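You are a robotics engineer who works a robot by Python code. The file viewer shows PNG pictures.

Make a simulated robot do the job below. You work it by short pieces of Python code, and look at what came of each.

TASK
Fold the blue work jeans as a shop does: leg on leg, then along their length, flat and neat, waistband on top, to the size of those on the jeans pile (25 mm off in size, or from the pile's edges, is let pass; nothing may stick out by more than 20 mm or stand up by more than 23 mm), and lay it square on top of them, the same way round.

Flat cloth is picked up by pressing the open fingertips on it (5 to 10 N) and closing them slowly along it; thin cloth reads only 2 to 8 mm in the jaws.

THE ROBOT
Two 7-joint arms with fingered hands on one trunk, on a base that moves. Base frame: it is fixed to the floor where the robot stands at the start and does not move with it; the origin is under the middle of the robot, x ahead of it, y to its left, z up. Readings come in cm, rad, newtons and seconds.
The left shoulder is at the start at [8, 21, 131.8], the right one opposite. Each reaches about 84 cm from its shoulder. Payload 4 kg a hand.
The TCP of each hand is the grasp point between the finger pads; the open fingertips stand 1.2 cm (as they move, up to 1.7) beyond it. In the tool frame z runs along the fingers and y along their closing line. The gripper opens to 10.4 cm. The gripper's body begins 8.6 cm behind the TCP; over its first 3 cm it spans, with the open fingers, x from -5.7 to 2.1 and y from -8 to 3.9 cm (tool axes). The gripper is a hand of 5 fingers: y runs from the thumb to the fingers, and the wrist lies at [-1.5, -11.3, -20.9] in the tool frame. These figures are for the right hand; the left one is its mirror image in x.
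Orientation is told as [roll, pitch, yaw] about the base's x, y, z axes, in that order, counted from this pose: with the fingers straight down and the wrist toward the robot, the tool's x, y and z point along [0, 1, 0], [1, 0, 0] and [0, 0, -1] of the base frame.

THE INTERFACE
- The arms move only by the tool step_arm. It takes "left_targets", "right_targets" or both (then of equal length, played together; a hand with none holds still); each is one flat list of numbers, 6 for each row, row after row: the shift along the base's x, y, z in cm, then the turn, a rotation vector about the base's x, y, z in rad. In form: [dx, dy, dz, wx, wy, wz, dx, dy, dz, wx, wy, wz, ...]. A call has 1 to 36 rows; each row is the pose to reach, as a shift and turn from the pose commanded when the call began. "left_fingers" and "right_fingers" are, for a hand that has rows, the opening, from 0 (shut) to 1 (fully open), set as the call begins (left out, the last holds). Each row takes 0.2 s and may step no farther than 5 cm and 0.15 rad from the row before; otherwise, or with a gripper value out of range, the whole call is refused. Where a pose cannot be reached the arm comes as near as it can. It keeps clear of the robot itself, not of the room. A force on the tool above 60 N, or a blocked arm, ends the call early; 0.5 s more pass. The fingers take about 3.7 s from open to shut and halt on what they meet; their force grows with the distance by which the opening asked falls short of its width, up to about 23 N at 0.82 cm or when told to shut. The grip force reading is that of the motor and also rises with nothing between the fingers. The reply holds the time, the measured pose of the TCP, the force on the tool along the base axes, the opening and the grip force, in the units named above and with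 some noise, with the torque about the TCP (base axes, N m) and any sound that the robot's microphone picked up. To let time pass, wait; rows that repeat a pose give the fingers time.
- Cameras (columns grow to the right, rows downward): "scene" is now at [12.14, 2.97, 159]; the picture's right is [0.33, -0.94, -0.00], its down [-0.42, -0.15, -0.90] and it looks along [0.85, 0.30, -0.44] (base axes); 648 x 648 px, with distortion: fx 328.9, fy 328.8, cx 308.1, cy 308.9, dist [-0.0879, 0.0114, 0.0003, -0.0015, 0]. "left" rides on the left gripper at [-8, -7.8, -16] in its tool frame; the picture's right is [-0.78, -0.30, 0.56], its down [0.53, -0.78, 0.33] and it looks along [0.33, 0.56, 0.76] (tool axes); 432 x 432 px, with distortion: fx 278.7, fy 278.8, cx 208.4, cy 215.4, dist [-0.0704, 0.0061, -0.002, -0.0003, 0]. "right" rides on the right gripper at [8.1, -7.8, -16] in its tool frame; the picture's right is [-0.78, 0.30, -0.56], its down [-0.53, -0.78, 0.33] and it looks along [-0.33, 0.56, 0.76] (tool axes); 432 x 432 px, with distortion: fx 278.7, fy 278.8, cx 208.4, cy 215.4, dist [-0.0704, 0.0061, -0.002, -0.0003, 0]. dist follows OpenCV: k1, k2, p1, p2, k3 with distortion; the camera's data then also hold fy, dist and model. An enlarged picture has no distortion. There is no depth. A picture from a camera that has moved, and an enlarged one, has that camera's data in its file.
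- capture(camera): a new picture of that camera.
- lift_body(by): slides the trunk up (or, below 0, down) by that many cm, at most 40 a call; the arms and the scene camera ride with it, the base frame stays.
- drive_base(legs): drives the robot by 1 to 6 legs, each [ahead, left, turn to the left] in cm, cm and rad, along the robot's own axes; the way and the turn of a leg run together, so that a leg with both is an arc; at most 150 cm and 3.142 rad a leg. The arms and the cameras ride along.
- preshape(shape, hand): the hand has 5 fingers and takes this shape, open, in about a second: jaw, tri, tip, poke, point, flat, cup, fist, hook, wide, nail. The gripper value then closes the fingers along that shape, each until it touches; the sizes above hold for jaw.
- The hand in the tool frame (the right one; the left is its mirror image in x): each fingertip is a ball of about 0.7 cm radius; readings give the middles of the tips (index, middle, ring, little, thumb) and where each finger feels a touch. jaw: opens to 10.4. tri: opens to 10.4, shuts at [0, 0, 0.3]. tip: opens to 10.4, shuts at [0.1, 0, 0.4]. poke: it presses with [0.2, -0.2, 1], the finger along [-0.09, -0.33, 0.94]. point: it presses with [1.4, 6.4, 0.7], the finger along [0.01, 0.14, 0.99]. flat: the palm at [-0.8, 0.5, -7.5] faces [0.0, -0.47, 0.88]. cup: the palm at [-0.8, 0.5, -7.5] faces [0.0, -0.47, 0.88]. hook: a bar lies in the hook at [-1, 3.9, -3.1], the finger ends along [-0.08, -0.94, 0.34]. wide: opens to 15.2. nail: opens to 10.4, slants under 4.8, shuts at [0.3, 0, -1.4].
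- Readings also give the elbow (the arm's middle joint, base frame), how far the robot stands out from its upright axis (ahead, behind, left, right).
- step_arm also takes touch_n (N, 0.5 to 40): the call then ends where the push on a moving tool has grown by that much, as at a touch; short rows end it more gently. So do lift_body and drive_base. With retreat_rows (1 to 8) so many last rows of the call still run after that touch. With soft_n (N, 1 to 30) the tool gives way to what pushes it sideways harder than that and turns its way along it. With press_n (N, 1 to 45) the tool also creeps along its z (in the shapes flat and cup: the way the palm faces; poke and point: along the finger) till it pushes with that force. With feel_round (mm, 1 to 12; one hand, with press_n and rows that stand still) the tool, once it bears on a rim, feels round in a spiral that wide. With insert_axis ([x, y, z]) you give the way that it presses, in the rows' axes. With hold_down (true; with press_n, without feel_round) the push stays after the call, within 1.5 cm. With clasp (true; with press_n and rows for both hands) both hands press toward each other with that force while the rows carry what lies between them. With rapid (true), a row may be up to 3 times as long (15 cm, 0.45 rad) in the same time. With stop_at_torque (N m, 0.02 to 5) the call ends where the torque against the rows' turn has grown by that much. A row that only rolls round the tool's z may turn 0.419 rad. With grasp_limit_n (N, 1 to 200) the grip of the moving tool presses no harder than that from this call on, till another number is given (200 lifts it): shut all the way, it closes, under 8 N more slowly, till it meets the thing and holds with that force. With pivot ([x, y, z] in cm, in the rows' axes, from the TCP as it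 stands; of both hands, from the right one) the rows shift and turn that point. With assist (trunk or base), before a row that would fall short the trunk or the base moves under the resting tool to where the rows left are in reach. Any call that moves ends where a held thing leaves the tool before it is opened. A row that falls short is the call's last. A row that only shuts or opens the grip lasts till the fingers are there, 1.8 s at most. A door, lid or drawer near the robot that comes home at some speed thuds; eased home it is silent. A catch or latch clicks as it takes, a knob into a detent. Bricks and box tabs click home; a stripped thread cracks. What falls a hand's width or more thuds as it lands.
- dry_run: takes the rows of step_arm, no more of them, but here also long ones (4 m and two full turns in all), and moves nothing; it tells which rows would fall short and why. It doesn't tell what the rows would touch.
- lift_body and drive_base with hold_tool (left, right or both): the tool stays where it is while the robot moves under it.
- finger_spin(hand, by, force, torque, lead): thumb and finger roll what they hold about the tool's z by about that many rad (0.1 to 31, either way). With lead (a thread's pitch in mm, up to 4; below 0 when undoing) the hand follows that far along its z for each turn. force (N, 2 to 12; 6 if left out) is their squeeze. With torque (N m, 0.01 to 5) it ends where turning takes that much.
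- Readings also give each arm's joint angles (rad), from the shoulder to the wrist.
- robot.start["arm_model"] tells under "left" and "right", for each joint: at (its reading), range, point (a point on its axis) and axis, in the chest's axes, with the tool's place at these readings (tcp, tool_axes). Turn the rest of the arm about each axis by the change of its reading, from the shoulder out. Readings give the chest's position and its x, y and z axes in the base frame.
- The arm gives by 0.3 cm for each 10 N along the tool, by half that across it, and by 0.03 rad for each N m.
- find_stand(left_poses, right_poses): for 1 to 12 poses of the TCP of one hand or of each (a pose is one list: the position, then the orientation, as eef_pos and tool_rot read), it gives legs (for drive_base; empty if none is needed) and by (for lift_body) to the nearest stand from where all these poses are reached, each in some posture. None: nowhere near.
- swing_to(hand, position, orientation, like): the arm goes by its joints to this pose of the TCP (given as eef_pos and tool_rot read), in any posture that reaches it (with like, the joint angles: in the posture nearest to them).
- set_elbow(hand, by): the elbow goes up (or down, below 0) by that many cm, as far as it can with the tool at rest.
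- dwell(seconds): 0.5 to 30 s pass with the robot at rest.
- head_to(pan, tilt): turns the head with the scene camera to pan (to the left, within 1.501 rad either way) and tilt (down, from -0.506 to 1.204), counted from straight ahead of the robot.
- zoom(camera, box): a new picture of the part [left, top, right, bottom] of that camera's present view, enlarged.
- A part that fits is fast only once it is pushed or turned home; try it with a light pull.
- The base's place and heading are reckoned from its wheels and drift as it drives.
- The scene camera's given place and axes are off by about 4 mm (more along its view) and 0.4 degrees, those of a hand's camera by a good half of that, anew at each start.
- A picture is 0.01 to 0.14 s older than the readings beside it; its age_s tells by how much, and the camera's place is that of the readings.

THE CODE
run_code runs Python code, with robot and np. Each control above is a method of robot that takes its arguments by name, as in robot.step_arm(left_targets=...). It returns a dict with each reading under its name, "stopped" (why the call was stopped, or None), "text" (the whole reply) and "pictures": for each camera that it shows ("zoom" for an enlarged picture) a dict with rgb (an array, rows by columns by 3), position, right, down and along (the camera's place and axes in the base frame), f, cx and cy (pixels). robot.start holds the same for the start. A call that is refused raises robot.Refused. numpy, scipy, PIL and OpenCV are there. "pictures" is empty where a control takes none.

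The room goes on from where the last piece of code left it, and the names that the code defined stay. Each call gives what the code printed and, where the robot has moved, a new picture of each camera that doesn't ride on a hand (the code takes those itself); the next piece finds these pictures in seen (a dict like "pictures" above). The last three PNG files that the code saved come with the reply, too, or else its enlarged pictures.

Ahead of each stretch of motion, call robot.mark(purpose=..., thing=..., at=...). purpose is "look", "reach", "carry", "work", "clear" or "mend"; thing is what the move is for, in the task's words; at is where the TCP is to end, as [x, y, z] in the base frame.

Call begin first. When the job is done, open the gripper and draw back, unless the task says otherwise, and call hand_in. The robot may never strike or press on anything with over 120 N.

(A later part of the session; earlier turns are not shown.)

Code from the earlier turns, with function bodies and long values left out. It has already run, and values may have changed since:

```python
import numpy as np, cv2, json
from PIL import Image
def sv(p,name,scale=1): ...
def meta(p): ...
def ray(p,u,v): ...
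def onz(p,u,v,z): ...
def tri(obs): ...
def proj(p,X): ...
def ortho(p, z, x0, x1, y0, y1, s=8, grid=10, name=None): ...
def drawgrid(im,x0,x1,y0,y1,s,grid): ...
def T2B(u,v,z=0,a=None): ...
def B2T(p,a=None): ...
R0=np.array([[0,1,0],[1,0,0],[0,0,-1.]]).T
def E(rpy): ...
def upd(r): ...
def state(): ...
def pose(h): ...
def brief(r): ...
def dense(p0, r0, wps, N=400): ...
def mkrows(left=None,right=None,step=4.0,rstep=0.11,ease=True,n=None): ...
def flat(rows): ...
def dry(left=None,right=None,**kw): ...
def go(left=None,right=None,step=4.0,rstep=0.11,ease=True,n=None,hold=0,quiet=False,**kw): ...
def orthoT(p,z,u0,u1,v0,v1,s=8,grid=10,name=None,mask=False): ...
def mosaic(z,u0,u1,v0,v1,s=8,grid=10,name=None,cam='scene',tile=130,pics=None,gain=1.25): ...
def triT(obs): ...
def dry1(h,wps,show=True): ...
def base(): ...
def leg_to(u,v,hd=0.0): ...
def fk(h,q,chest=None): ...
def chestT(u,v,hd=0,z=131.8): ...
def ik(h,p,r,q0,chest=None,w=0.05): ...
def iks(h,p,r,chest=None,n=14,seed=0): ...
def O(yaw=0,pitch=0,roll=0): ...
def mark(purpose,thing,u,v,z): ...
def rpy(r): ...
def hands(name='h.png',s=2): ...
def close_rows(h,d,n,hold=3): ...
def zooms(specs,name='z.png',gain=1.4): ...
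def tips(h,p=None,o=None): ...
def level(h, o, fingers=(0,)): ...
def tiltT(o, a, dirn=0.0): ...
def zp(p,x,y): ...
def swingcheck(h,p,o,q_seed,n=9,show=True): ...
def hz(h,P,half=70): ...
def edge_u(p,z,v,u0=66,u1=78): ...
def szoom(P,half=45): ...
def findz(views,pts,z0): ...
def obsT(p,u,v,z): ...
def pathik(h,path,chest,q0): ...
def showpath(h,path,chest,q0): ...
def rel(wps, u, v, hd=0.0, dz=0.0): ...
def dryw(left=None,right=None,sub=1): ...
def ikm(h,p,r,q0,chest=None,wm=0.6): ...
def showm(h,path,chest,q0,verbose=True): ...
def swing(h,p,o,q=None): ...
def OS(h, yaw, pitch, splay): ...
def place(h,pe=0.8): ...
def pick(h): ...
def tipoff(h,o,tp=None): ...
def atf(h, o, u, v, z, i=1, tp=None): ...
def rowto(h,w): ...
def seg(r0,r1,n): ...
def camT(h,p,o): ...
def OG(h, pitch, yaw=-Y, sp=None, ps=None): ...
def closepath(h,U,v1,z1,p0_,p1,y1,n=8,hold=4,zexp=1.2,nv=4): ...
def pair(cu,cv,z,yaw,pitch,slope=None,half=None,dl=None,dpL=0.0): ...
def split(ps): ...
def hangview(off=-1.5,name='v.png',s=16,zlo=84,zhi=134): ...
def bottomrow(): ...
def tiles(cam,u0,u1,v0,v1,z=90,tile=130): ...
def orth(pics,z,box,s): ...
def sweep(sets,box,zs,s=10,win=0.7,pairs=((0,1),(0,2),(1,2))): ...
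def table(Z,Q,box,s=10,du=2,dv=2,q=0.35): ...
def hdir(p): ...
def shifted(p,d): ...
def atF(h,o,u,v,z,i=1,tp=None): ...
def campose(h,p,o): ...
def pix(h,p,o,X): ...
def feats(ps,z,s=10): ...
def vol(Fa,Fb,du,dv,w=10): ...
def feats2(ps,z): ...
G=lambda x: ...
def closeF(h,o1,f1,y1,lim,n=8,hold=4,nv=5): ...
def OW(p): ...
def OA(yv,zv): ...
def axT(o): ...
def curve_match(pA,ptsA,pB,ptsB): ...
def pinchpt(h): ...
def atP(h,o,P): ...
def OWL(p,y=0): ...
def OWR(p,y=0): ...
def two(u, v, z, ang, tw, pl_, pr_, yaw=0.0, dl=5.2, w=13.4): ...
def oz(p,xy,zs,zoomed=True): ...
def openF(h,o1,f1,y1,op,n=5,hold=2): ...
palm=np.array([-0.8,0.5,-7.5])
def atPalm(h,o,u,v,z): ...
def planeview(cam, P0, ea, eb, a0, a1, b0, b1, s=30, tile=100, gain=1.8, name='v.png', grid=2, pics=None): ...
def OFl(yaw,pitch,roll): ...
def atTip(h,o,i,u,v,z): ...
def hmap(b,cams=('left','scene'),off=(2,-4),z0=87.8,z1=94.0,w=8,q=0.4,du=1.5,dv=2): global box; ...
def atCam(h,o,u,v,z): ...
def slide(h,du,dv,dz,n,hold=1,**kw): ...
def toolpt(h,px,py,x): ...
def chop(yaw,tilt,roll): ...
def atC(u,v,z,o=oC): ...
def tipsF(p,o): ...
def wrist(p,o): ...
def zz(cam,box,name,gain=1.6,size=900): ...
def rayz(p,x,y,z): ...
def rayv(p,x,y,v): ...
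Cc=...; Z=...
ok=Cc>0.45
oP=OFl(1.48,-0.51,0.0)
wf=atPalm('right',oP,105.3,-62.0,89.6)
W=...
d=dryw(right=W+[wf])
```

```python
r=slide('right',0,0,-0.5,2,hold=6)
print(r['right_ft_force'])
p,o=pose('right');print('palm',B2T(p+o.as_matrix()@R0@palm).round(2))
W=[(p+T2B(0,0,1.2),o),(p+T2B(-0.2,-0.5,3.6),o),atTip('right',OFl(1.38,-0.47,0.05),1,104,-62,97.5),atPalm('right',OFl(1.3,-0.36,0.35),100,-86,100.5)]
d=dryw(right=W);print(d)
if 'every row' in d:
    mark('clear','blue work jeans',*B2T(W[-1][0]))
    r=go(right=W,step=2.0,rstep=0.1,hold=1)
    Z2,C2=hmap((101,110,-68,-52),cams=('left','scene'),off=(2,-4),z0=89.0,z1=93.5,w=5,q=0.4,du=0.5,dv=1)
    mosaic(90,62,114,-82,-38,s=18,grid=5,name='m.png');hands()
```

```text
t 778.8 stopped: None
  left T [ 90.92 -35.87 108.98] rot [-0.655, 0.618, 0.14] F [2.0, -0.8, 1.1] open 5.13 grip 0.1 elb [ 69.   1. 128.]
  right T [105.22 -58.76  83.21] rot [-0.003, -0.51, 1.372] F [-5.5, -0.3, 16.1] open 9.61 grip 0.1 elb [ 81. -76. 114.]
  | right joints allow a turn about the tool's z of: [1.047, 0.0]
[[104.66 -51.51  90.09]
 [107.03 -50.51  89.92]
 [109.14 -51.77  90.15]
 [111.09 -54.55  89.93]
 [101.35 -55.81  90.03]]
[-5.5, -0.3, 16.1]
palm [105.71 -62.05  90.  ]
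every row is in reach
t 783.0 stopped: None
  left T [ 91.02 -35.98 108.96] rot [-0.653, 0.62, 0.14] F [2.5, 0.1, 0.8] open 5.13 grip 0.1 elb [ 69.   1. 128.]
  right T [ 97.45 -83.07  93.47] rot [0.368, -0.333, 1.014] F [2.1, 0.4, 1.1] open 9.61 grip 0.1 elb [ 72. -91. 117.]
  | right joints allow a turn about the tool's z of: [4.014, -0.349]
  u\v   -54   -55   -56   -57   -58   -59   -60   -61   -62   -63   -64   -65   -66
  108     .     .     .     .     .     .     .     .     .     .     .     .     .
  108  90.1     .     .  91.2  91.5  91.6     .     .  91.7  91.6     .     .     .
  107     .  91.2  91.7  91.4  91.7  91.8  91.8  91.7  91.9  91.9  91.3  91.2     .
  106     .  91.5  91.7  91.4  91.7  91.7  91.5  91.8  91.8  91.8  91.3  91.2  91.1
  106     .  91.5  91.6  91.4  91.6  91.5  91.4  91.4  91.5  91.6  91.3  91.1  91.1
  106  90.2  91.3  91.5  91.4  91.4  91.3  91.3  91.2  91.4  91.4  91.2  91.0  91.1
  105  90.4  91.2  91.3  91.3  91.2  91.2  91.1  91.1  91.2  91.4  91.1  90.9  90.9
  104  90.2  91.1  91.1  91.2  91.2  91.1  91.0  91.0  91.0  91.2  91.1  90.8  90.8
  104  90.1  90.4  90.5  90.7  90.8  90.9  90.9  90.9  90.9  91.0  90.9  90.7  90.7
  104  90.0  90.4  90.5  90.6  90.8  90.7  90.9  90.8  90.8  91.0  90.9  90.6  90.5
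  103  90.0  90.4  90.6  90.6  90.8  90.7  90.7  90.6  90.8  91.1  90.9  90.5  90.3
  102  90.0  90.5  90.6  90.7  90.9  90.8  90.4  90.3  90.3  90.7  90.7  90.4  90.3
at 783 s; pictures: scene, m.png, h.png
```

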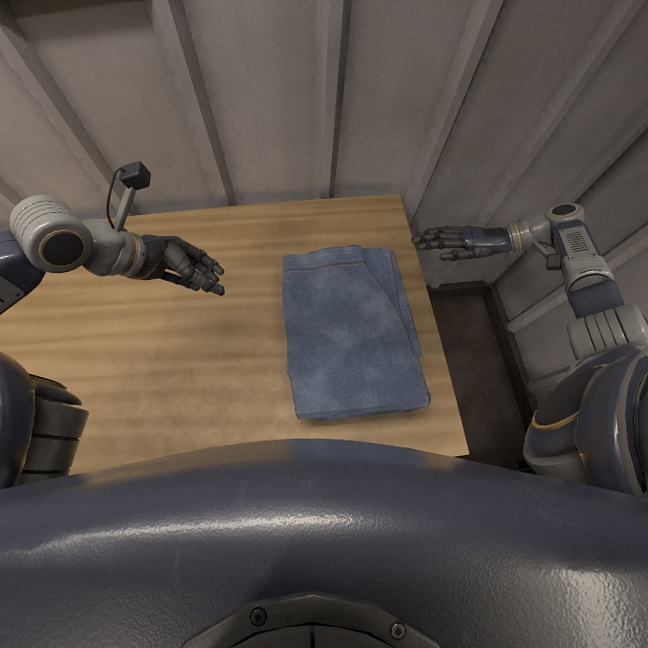

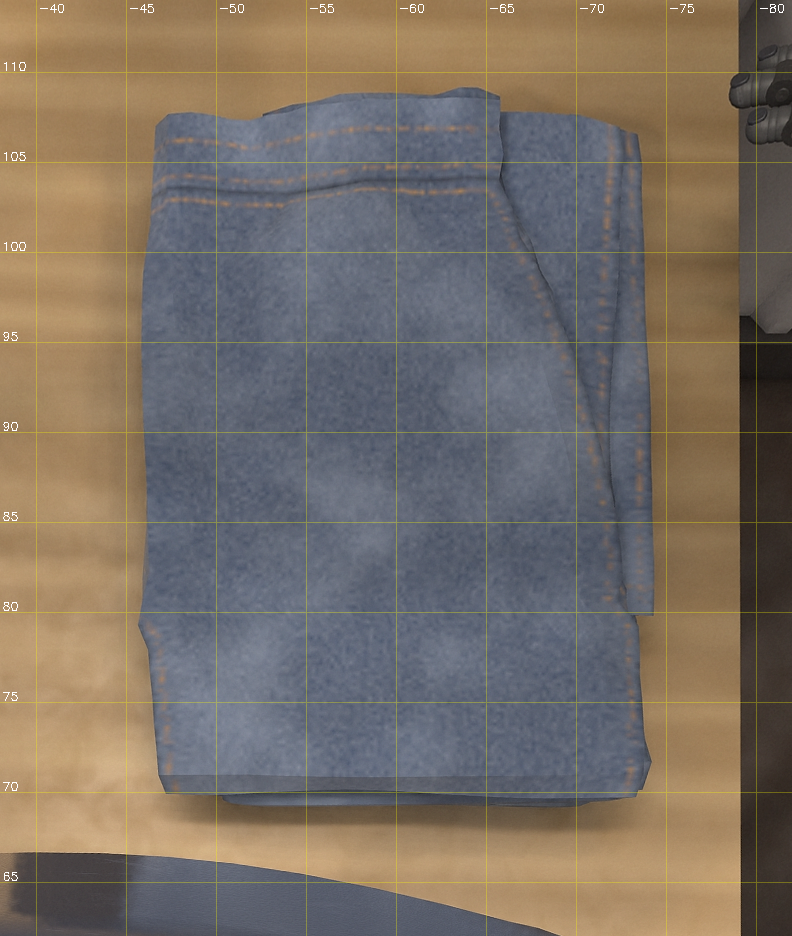

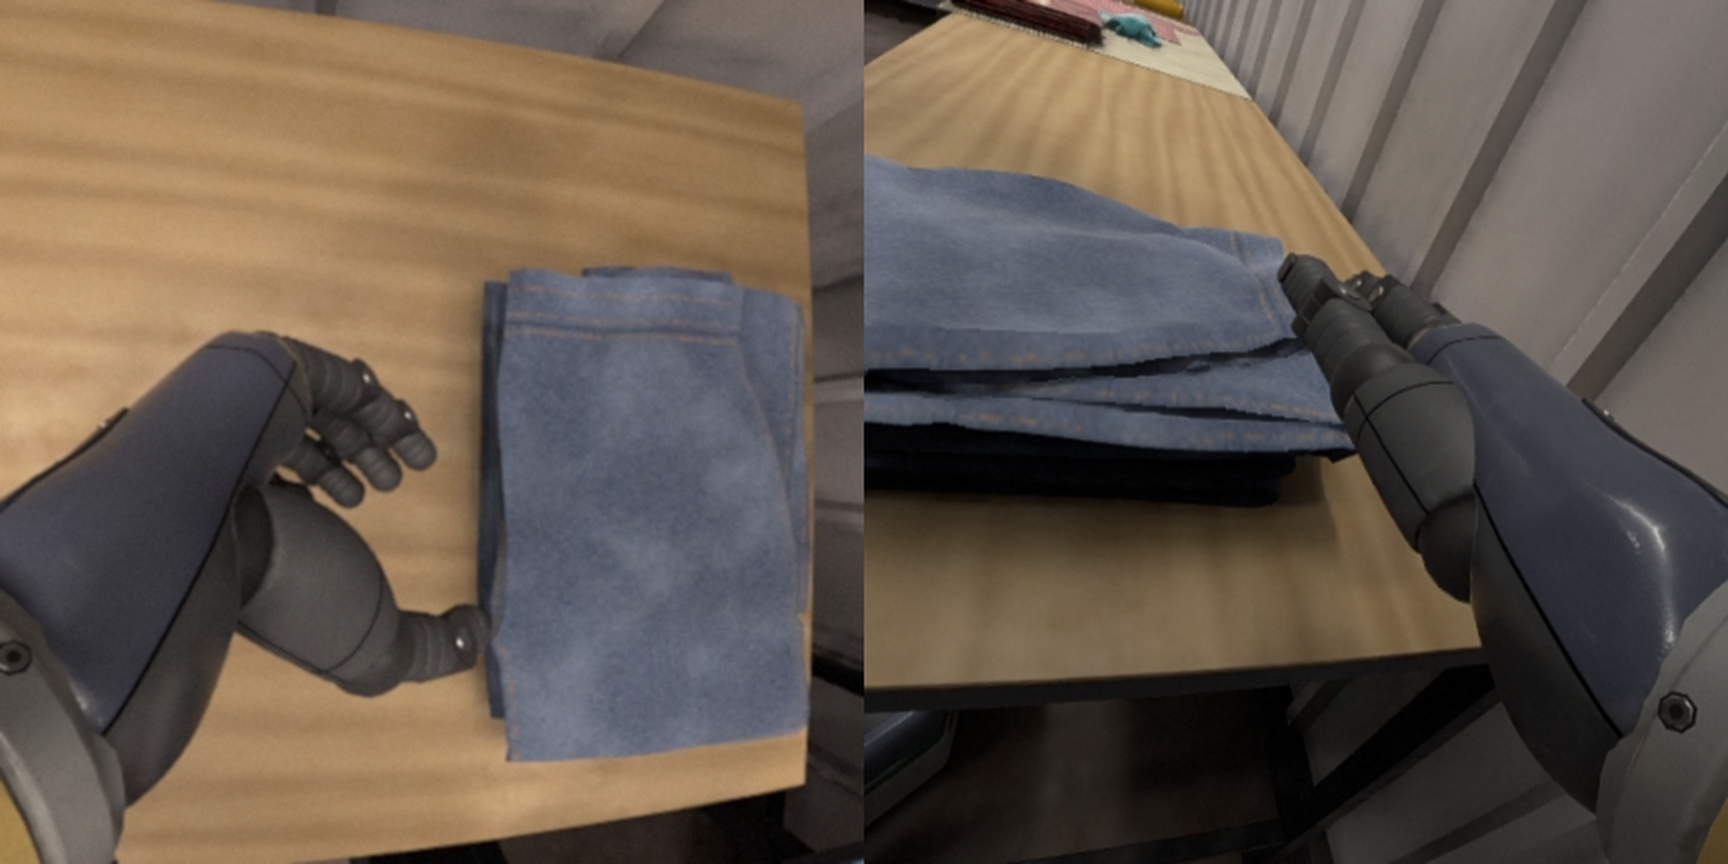

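```python
import os
print(sorted(os.listdir('.')))
cands={}
for k,v in list(globals().items()):
    if isinstance(v,list) and v and isinstance(v[0],dict) and 'rgb' in v[0]: cands[k]=(len(v),B2T(v[0]['position']).round(0).tolist())
    elif isinstance(v,dict) and 'rgb' in v: cands[k]=(1,B2T(v['position']).round(0).tolist(),v['rgb'].shape)
print(cands)
_=planeview('right',(0,-74,0),(1,0,0),(0,0,1),86,112,80,94,s=38,name='v.png',grid=1,gain=3.2)
```

```text
['.link', '.mark', '.new', '.shown', 'a.png', 'b.png', 'c.png', 'h.png', 'h2.png', 'l.png', 'm.png', 'm0.png', 'm2.png', 'm3.png', 'mp.png', 'now.json', 'o.png', 'o2.png', 'o3.png', 'p0.png', 'pics', 'printed.txt', 'r.png', 's.png', 'v.png', 'z.png', 'z1.png', 'z2.png', 'z3.png', 'za.png', 'zb.png', 'zc.png', 'zd.png', 'ze.png', 'zf.png', 'zg.png', 'zh.png', 'zp.png']
{'P0': (1, [12.0, 4.0, 159.0], (648, 648, 3)), 'S1': (1, [64.0, -49.0, 152.0], (648, 648, 3)), 'L1': (1, [117.0, -59.0, 110.0], (432, 432, 3)), 'R1': (1, [118.0, -71.0, 110.0], (432, 432, 3)), 'ZP': (1, [12.0, -0.0, 156.0], (648, 648, 3)), 'Za': (1, [12.0, -1.0, 156.0], (648, 648, 3)), 'Zb': (1, [12.0, -1.0, 156.0], (648, 648, 3)), 'Zc': (1, [12.0, -1.0, 156.0], (648, 648, 3)), 'S2': (1, [64.0, -49.0, 152.0], (648, 648, 3)), 'R2': (1, [36.0, -38.0, 116.0], (432, 432, 3)), 'L2': (1, [117.0, -59.0, 110.0], (432, 432, 3)), 'M2': (13, [12.0, -0.0, 156.0]), 'S3': (1, [9.0, 1.0, 154.0], (648, 648, 3)), 'M4': (29, [66.0, 8.0, 154.0]), 'L4': (1, [90.0, 48.0, 118.0], (432, 432, 3)), 'R4': (1, [89.0, -34.0, 116.0], (432, 432, 3)), 'L5': (1, [110.0, 41.0, 99.0], (432, 432, 3)), 'R5': (1, [111.0, -28.0, 99.0], (432, 432, 3)), 'L6': (1, [108.0, 41.0, 99.0], (432, 432, 3)), 'R6': (1, [108.0, -27.0, 99.0], (432, 432, 3)), 'M6': (29, [66.0, 8.0, 154.0]), 'L7': (1, [95.0,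 42.0, 110.0], (432, 432, 3)), 'R7': (1, [95.0, -27.0, 113.0], (432, 432, 3)), 'L8': (1, [80.0, 43.0, 112.0], (432, 432, 3)), 'R8': (1, [80.0, -28.0, 116.0], (432, 432, 3)), 'M8': (22, [54.0, 8.0, 154.0]), 'L9': (1, [62.0, 48.0, 93.0], (432, 432, 3)), 'R9': (1, [61.0, -28.0, 93.0], (432, 432, 3)), 'M9': (19, [41.0, 8.0, 154.0]), 'L10': (1, [69.0, 33.0, 114.0], (432, 432, 3)), 'R10': (1, [67.0, -15.0, 114.0], (432, 432, 3)), 'M10': (19, [41.0, 8.0, 154.0]), 'L11': (1, [58.0, 37.0, 99.0], (432, 432, 3)), 'R11': (1, [58.0, -20.0, 99.0], (432, 432, 3)), 'M11': (19, [41.0, 8.0, 154.0]), 'L12': (1, [75.0, 51.0, 114.0], (432, 432, 3)), 'R12': (1, [74.0, -34.0, 114.0], (432, 432, 3)), 'M12': (19, [41.0, 8.0, 154.0]), 'L13': (1, [72.0, 45.0, 100.0], (432, 432, 3)), 'R13': (1, [74.0, -34.0, 114.0], (432, 432, 3)), 'M13': (7, [41.0, 8.0, 154.0]), 'M14': (7, [41.0, 8.0, 154.0]), 'L14': (1, [50.0, 43.0, 95.0], (432, 432, 3)), 'R14': (1, [74.0, -34.0, 114.0], (432, 432, 3)), 'zsA': (1, [41.0, 8.0, 154.0], (648, 648, 3)), 'M15': (7, [43.0, 42.0, 154.0]), 'L15': (1, [50.0, 43.0, 95.0], (432, 432, 3)), 'R15': (1, [75.0, 0.0, 114.0], (432, 432, 3)), 'zsB': (1, [43.0, 42.0, 154.0], (648, 648, 3)), 'L16': (1, [59.0, 48.0, 95.0], (432, 432, 3)), 'R16': (1, [81.0, 42.0, 100.0], (432, 432, 3)), 'za': (1, [77.0, 65.0, 100.0], (432, 432, 3)), 'zb': (1, [77.0, 63.0, 100.0], (432, 432, 3)), 'M17': (7, [42.0, 42.0, 154.0]), 'L17': (1, [53.0, 53.0, 108.0], (432, 432, 3)), 'R17': (1, [81.0, 42.0, 99.0], (432, 432, 3)), 'M18': (19, [40.0, 26.0, 154.0]), 'L18': (1, [51.0, 37.0, 108.0], (432, 432, 3)), 'R18': (1, [58.0, 22.0, 106.0], (432, 432, 3)), 'zsc': (1, [40.0, 26.0, 154.0], (648, 648, 3)), 'M19': (19, [40.0, 26.0, 154.0]), 'L19': (1, [55.0, 38.0, 96.0], (432, 432, 3)), 'R19': (1, [55.0, 23.0, 95.0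], (432, 432, 3)), 'M20': (19, [40.0, 26.0, 154.0]), 'L20': (1, [55.0, 38.0, 96.0], (432, 432, 3)), 'R20': (1, [55.0, 22.0, 96.0], (432, 432, 3)), 'M21': (19, [40.0, 26.0, 154.0]), 'M22': (19, [56.0, 12.0, 154.0]), 'L22': (1, [67.0, 66.0, 120.0], (432, 432, 3)), 'R22': (1, [69.0, -43.0, 114.0], (432, 432, 3)), 'L23': (1, [67.0, 67.0, 120.0], (432, 432, 3)), 'R23': (1, [69.0, 20.0, 100.0], (432, 432, 3)), 'M23': (9, [56.0, 12.0, 154.0]), 'L24': (1, [67.0, 67.0, 120.0], (432, 432, 3)), 'R24': (1, [69.0, 23.0, 100.0], (432, 432, 3)), 'M24': (9, [56.0, 12.0, 154.0]), 'L25': (1, [77.0, 65.0, 102.0], (432, 432, 3)), 'R25': (1, [64.0, -41.0, 120.0], (432, 432, 3)), 'M25': (11, [56.0, 12.0, 154.0]), 'M26': (11, [55.0, 12.0, 154.0]), 'L27': (1, [78.0, 58.0, 106.0], (432, 432, 3)), 'R27': (1, [64.0, -41.0, 120.0], (432, 432, 3)), 'L28': (1, [77.0, 66.0, 100.0], (432, 432, 3)), 'R28': (1, [64.0, -41.0, 120.0], (432, 432, 3)), 'M28': (11, [56.0, 12.0, 154.0]), 'L': (1, [92.0, -61.0, 137.0], (432, 432, 3)), 'R': (1, [89.0, -79.0, 100.0], (432, 432, 3)), 'ps': (1, [64.0, -49.0, 156.0], (648, 648, 3)), 'pl': (1, [94.0, -32.0, 128.0], (432, 432, 3)), 'ps2': (2, [108.0, -60.0, 112.0]), 'pr': (1, [85.0, -93.0, 95.0], (432, 432, 3)), 'psn': (1, [64.0, -49.0, 156.0], (648, 648, 3)), 'pm': (2, [64.0, -48.0, 152.0]), 'pk': (10, [64.0, -49.0, 152.0]), 'pp': (10, [41.0, -49.0, 167.0]), 'pics': (15, [92.0, -61.0, 137.0]), 'pa': (2, [112.0, -59.0, 112.0]), 'pb': (1, [92.0, -89.0, 106.0]), 'pc': (2, [80.0, -65.0, 138.0]), 'La': (1, [87.0, -31.0, 122.0], (432, 432, 3)), 'Lb': (1, [114.0, -38.0, 112.0], (432, 432, 3)), 'Ra': (1, [87.0, -86.0, 123.0], (432, 432, 3)), 'Rb': (1, [113.0, -53.0, 110.0], (432, 432, 3)), 'Sc': (1, [63.0, -48.0, 152.0], (648, 648, 3)), 'Lc': (1, [112.0, -61.0, 113.0], (432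, 432, 3)), 'Rc': (1, [113.0, -56.0, 114.0], (432, 432, 3)), 'pn': (2, [64.0, -48.0, 152.0]), 'Sd': (1, [63.0, -48.0, 152.0], (648, 648, 3)), 'SL': (19, [115.0, -62.0, 111.0]), 'SR': (9, [113.0, -79.0, 118.0]), 'SS': (6, [64.0, -49.0, 156.0]), 'sn': (2, [64.0, -49.0, 152.0]), 'Sa': (1, [63.0, -48.0, 152.0], (648, 648, 3)), 'Sb': (1, [63.0, -48.0, 152.0], (648, 648, 3)), 'TL': (4, [87.0, -31.0, 122.0]), 'TR': (5, [87.0, -86.0, 123.0]), 'ph': (1, [82.0, -68.0, 141.0]), 'ph2': (2, [87.0, -86.0, 123.0]), 'Sh': (1, [63.0, -48.0, 152.0], (648, 648, 3)), 'pq': (2, [89.0, -85.0, 104.0]), 'pq2': (2, [93.0, -84.0, 106.0]), 'pr2': (1, [89.0, -85.0, 104.0]), 'pe': (2, [64.0, -49.0, 156.0]), 'pd': (2, [96.0, -66.0, 133.0]), 'Se': (1, [63.0, -48.0, 156.0], (648, 648, 3)), 'Sf': (1, [63.0, -48.0, 156.0], (648, 648, 3)), 'pf': (2, [79.0, -61.0, 147.0]), 'pg': (2, [64.0, -49.0, 161.0]), 'S': (1, [64.0, -49.0, 156.0], (648, 648, 3)), 'ps3': (2, [64.0, -49.0, 156.0]), 'pv': (13, [84.0, -92.0, 90.0]), 'zr': (1, [82.0, -91.0, 89.0]), 'P2': (23, [92.0, -61.0, 137.0]), 'P3': (29, [110.0, -68.0, 117.0])}
at 783 s; pictures: v.png
```

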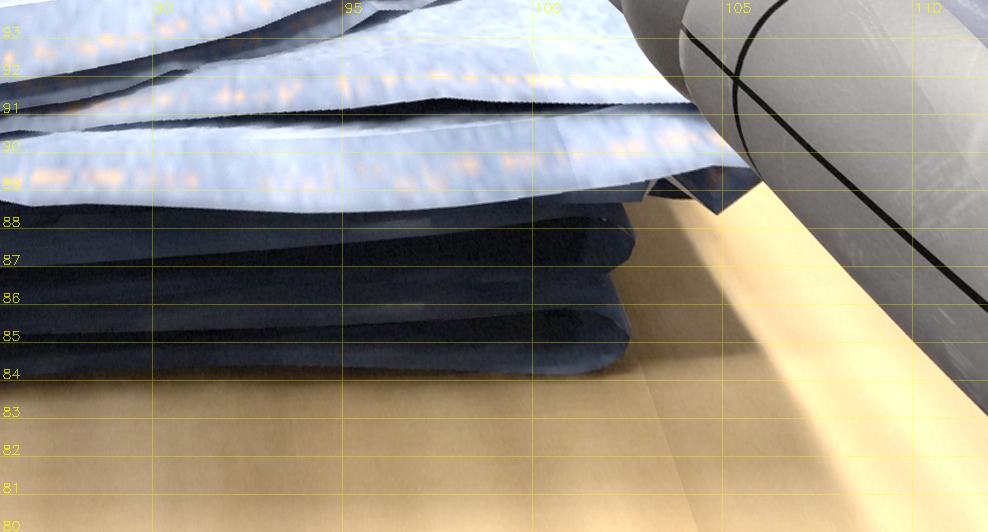

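```python
for src,dst in (('mp.png','a.png'),('p0.png','b.png'),('zp.png','c.png')):
    im=Image.open(src);print(src,im.size);im.save(dst)
```

```text
mp.png (800, 960)
p0.png (672, 1072)
zp.png (648, 648)
at 783 s; pictures: a.png, b.png, c.png
```

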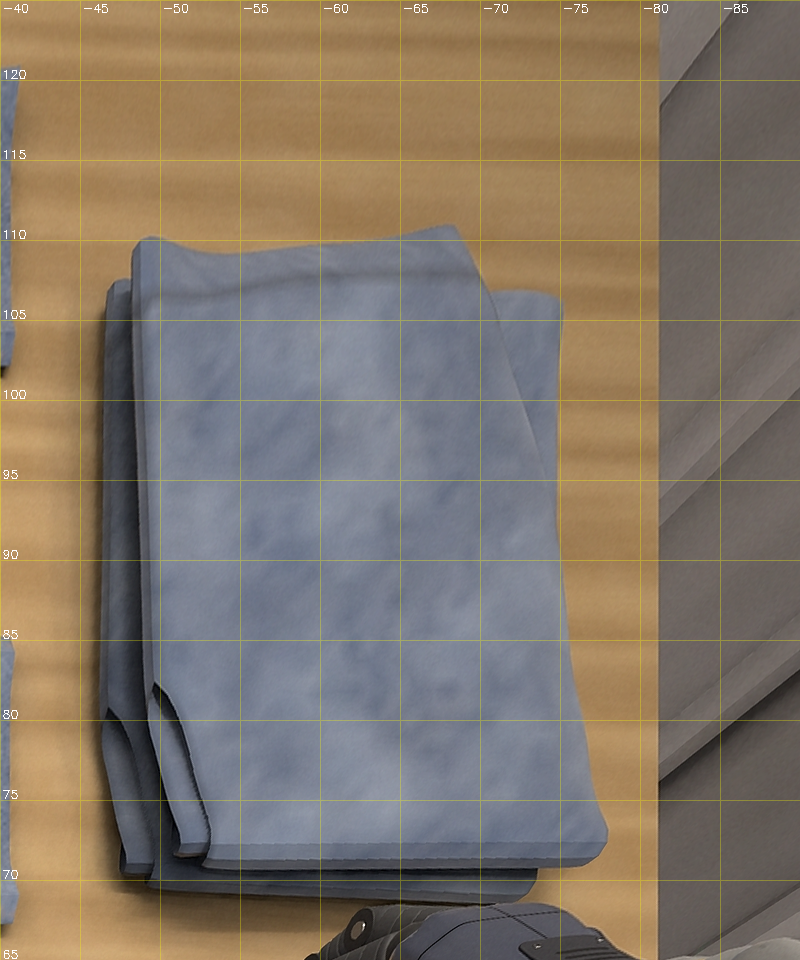

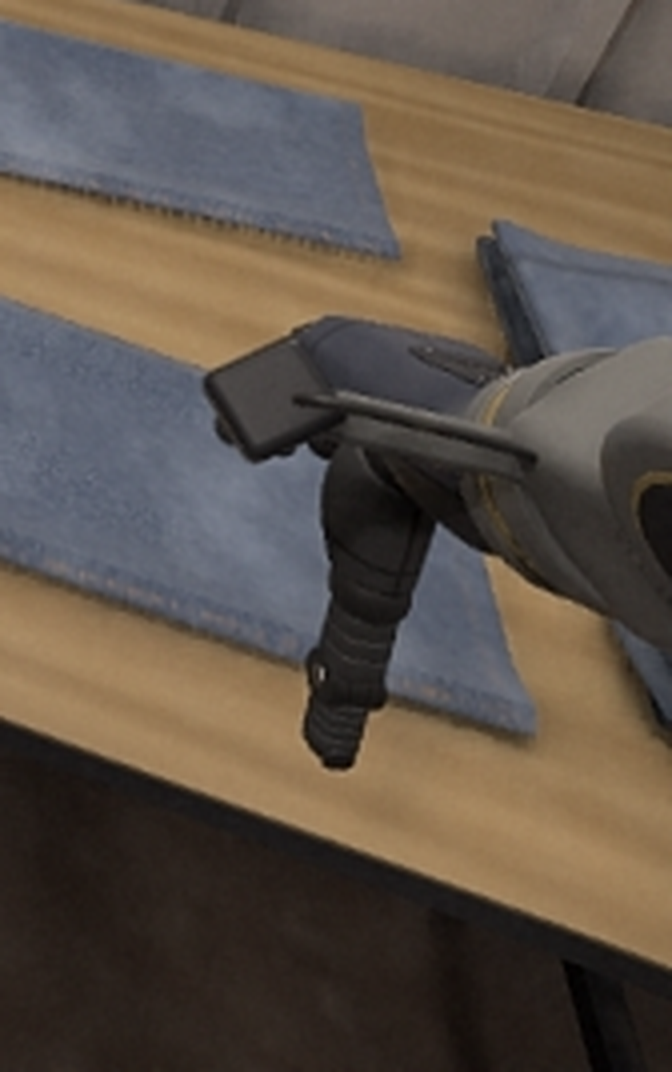

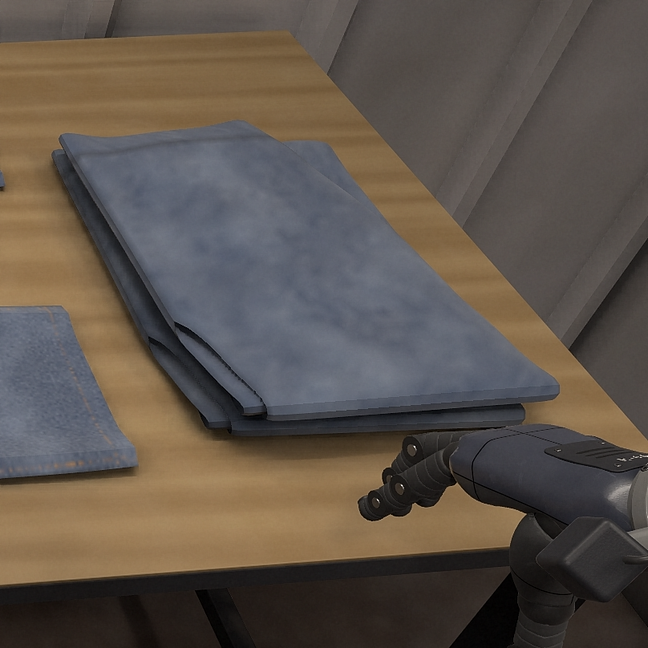

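```python
_=mosaic(90,64,112,-80,-40,s=19,grid=2,name='a.png',cam='left',tile=110,gain=1.5)
_=mosaic(90,64,112,-80,-40,s=19,grid=2,name='b.png',cam='scene',tile=110,gain=1.5)
box=(68,80,-76,-44);zz_=np.arange(88.5,93,0.1)
Fa,Fb=[[feats(S_,z) for z in zz_] for S_ in [tiles(c,*box,tile=110) for c in ('left','scene')]]
best=[]
for a in range(-2,7):
    for b in range(-8,1):
        C=vol(Fa,Fb,a,b,w=8);best.append((float(C.max(0)[15:100,30:290].mean()),a,b))
best.sort(reverse=True);print(best[:5])
C=vol(Fa,Fb,2,-4,w=14);table(zz_[C.argmax(0)],C.max(0),box,q=0.15,du=1,dv=2)
```

```text
[(0.6309086084365845, 3, 0), (0.6204378008842468, 2, -1), (0.6126852631568909, 2, 0), (0.6124124526977539, 1, -1), (0.6068316102027893, 0, -2)]
  u\v   -46   -48   -50   -52   -54   -56   -58   -60   -62   -64   -66   -68   -70   -72   -74
   78     .  89.4  89.5  89.5  89.4  89.6  89.9  89.9  89.8  89.7  89.7  89.6  89.7  89.9     .
   77  88.7  89.4  89.6  89.5  89.5     .  90.0  90.0  89.9  89.8  89.7  89.6  89.7  89.9     .
   76  92.9  89.8  89.9  89.6  90.0  90.0  90.0  90.1  90.0  89.9  89.8  89.7  89.9  90.0     .
   75  92.9  90.1  90.1  90.4  90.2  90.1     .  90.5  90.3  89.9  89.9  89.9  90.2     .     .
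   74     .  90.1  90.4  90.5  90.4  88.7  90.6  90.6  91.1     .     .  90.1  90.2     .     .
   73     .     .  90.5  90.5  90.6  88.7  88.8  90.7  90.8  89.1     .  92.1  90.4  90.4     .
   72     .     .  88.5  90.5  90.6  88.7  88.8  90.8  90.8  89.2     .  91.9  90.4  90.5     .
   71     .     .  88.7  88.8  90.6  88.7  88.6     .  89.2  89.3     .     .  90.4     .     .
   70     .     .     .     .     .  88.7  88.5     .     .     .     .     .     .     .     .
at 783 s; pictures: a.png, b.png
```

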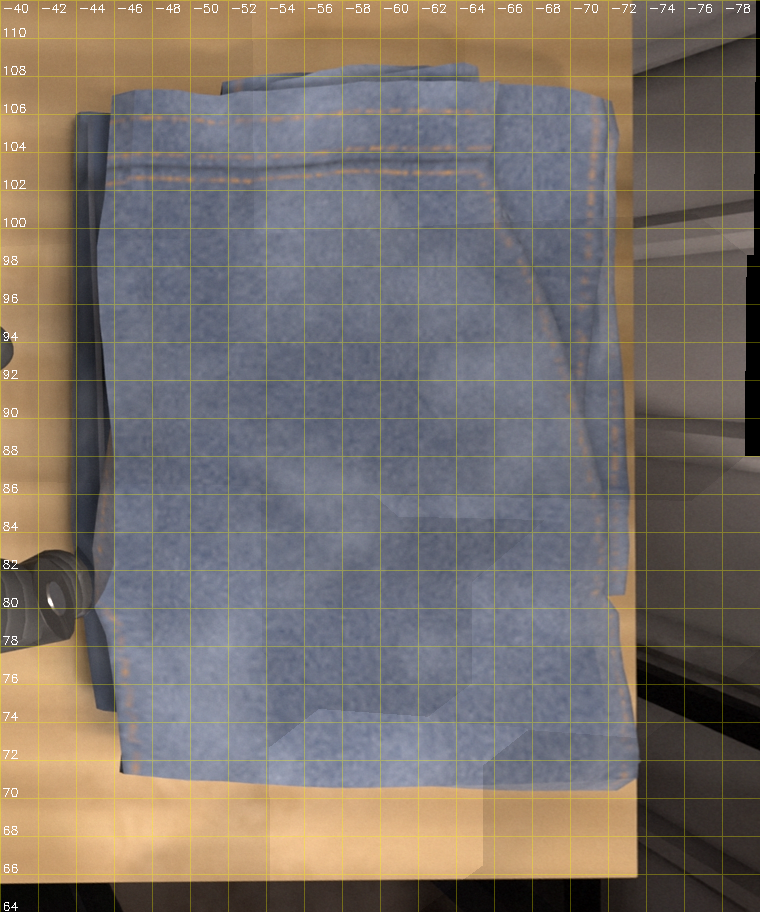

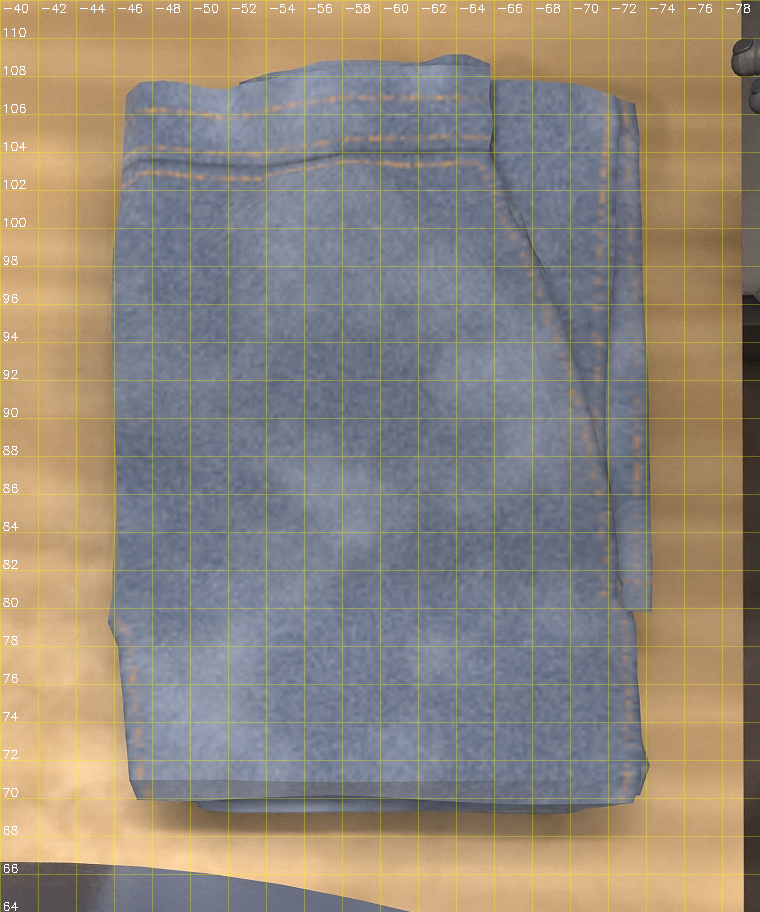

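```python
WLf=[(T2B(80,-27,114),OS('left',0.15,0.55,0.6))]
WRf=[atPalm('right',OFl(1.1,-0.3,0.35),90,-91,110)]
print(tips('right',*WRf[0]).round(1).tolist())
d=dryw(left=WLf,right=WRf);print(d)
if 'short' not in d:
    mark('clear','blue work jeans',80,-27,114)
    r=go(left=WLf,right=WRf,step=2.5,rstep=0.08,hold=2,left_fingers=1.0)
    mosaic(90,62,114,-82,-38,s=18,grid=5,name='m.png');hands()
    Z2,C2=hmap((101,110,-68,-52),cams=('left','scene'),off=(2,-4),z0=89.0,z1=93.5,w=5,q=0.4,du=1,dv=1)
```

```text
[[93.0, -80.9, 108.6], [95.3, -81.0, 107.6], [96.7, -83.0, 107.1], [97.2, -86.3, 106.7], [88.6, -83.5, 110.6]]
left hand would fall short: row 1 (row 1: joint 1, 6 at its end (1 is at the shoulder); short by 2.0 cm and 0.017 rad; another posture of the arm reaches the last pose; with assist the robot looks for a place from which the rows are in reach)
at 783 s; pictures: scene
```

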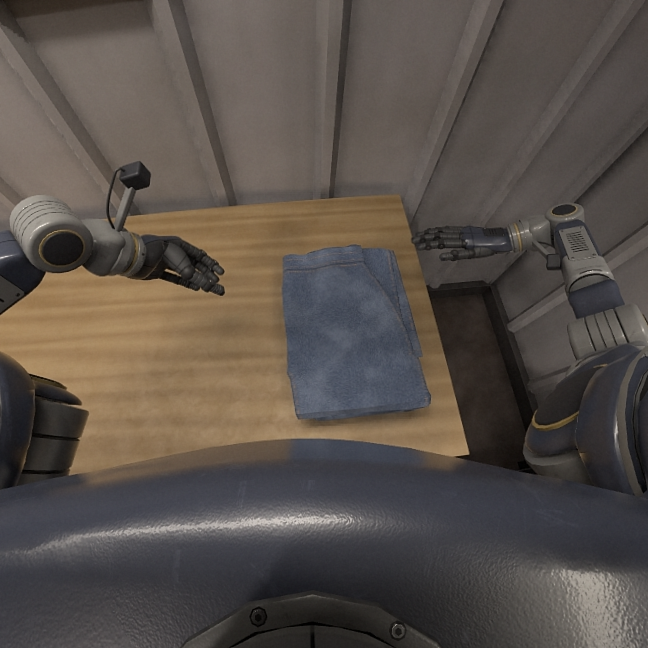

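```python
WLf=[(T2B(88,-27,112),OS('left',0.15,0.5,0.6))]
d=dryw(left=WLf,right=WRf);print(d)
if 'every row' in d and 'short' not in d:
    mark('clear','blue work jeans',88,-27,112)
    r=go(left=WLf,right=WRf,step=2.5,rstep=0.08,hold=2,left_fingers=1.0)
    mosaic(90,62,114,-82,-38,s=18,grid=5,name='m.png');hands()
    Z2,C2=hmap((101,110,-68,-52),cams=('left','scene'),off=(2,-4),z0=89.0,z1=93.5,w=5,q=0.4,du=1,dv=1)
```

```text
every row is in reach
t 785.2 stopped: None
  left T [ 88.03 -27.   112.01] rot [-0.599, 0.501, 0.045] F [2.8, -2.1, -0.5] open 9.56 grip 0.0 elb [ 58.   2. 130.]
  right T [ 88.1  -87.91 103.39] rot [0.365, -0.267, 0.822] F [-0.6, 0.0, -1.6] open 9.61 grip 0.0 elb [ 59. -93. 116.]
  | left joints allow a turn about the tool's z of: [3.665, -1.222]
  | right joints allow a turn about the tool's z of: [4.189, -1.571]
  u\v   -54   -55   -56   -57   -58   -59   -60   -61   -62   -63   -64   -65   -66
  108  89.5     .     .  89.3     .     .     .     .     .     .     .     .     .
  107     .  91.1  91.6  89.6  91.6  91.6  91.6  91.6  91.8  91.8  91.2  91.2  89.0
  106     .  91.3  91.4  89.3  91.6  91.4  91.3  91.4  91.5  91.5  91.3  91.1  91.1
  105  90.4  91.1  91.2     .     .  91.4  91.1  91.1  91.2  91.3  91.1  90.9  90.9
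  104  89.9  90.3  90.4  90.6  90.6  90.3  90.9  90.8  90.7  91.0  90.8  90.7  90.7
  103  89.9  90.2  90.4  90.6  90.9  90.6  90.9  90.7  90.7  90.7  90.7  90.5  90.5
at 790 s; pictures: scene, m.png, h.png
```

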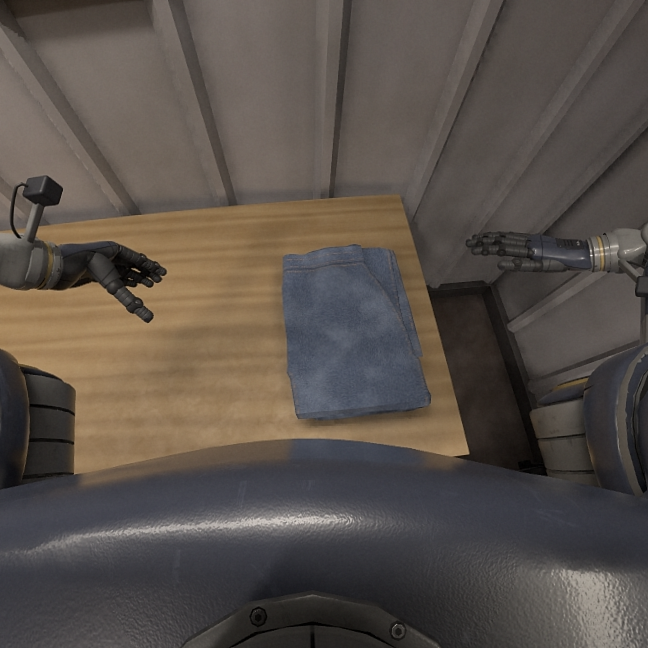

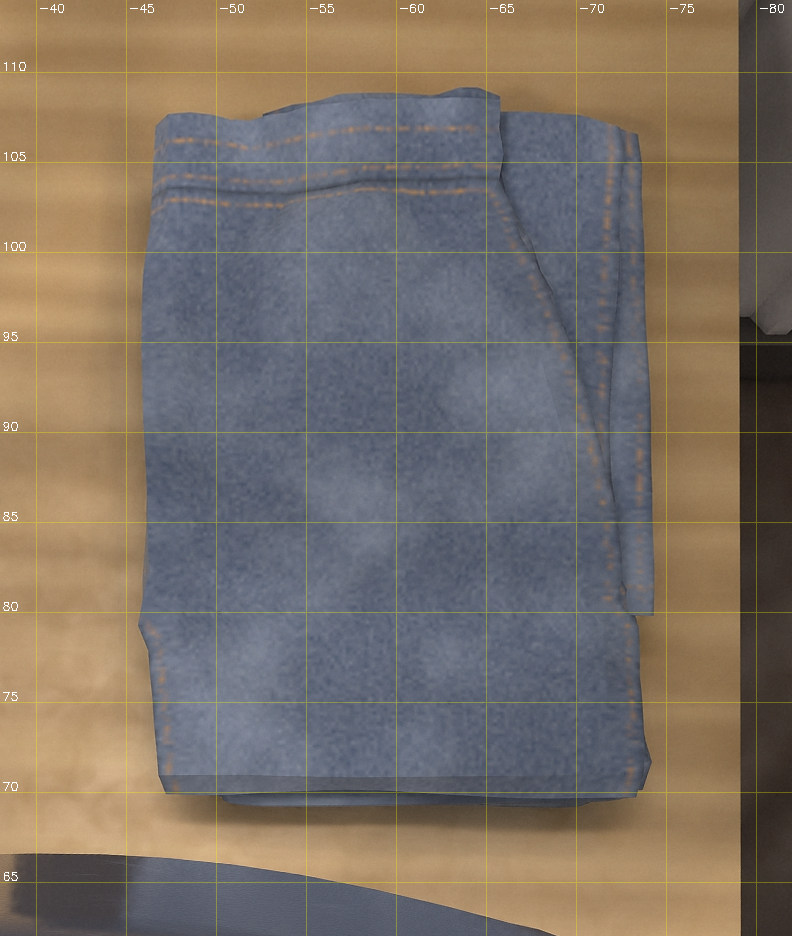

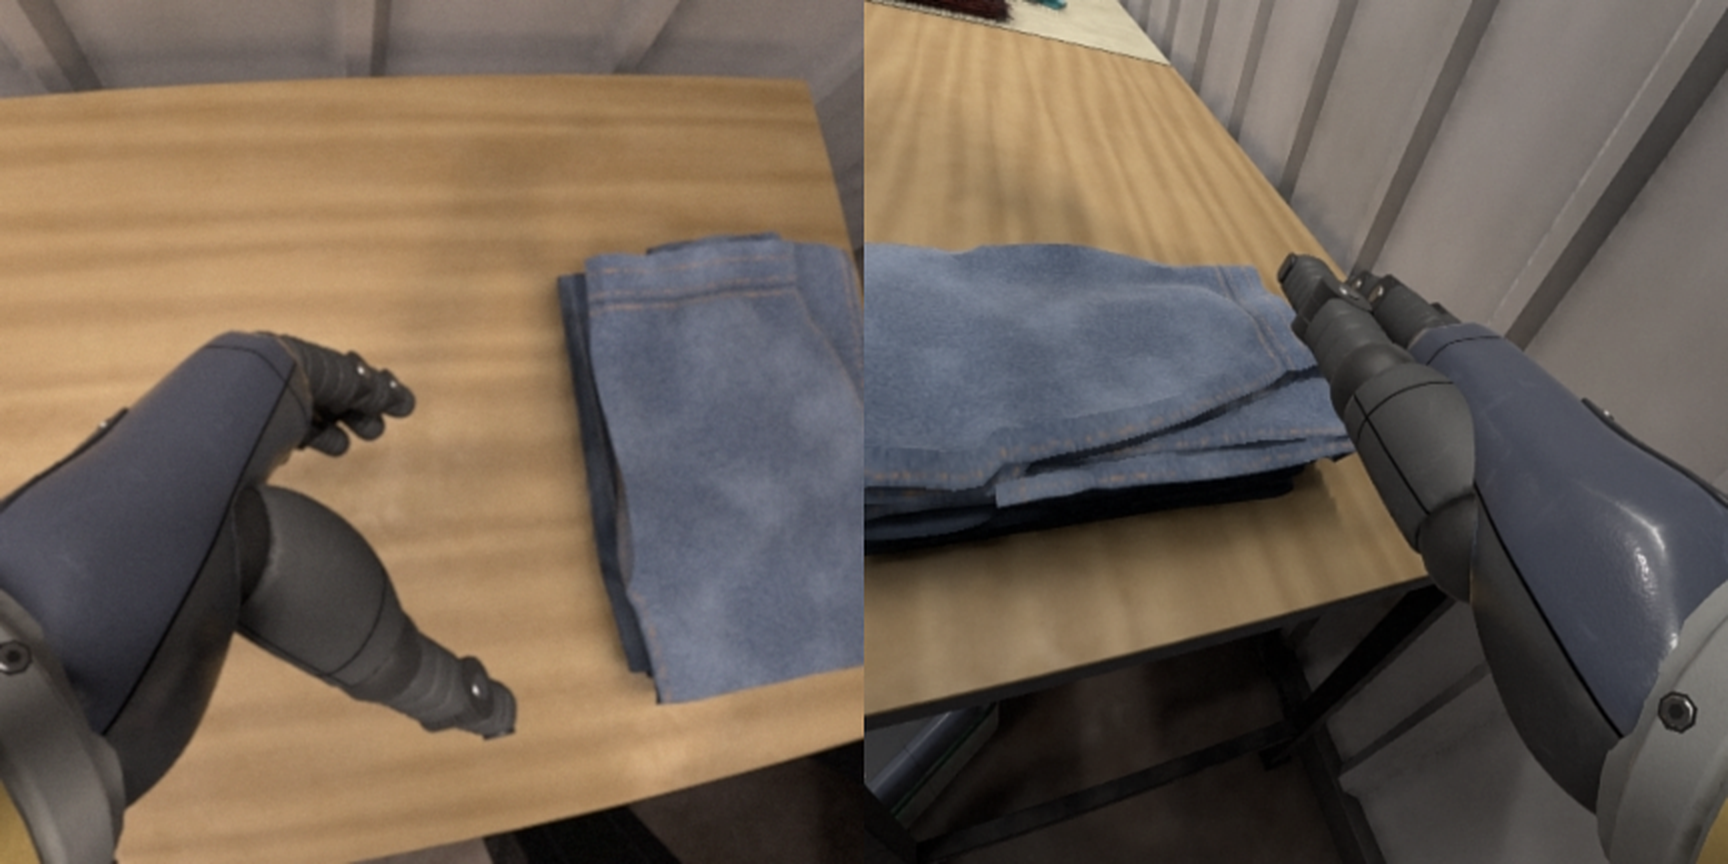

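Request:
hand_in()

```text
Handed in.
```

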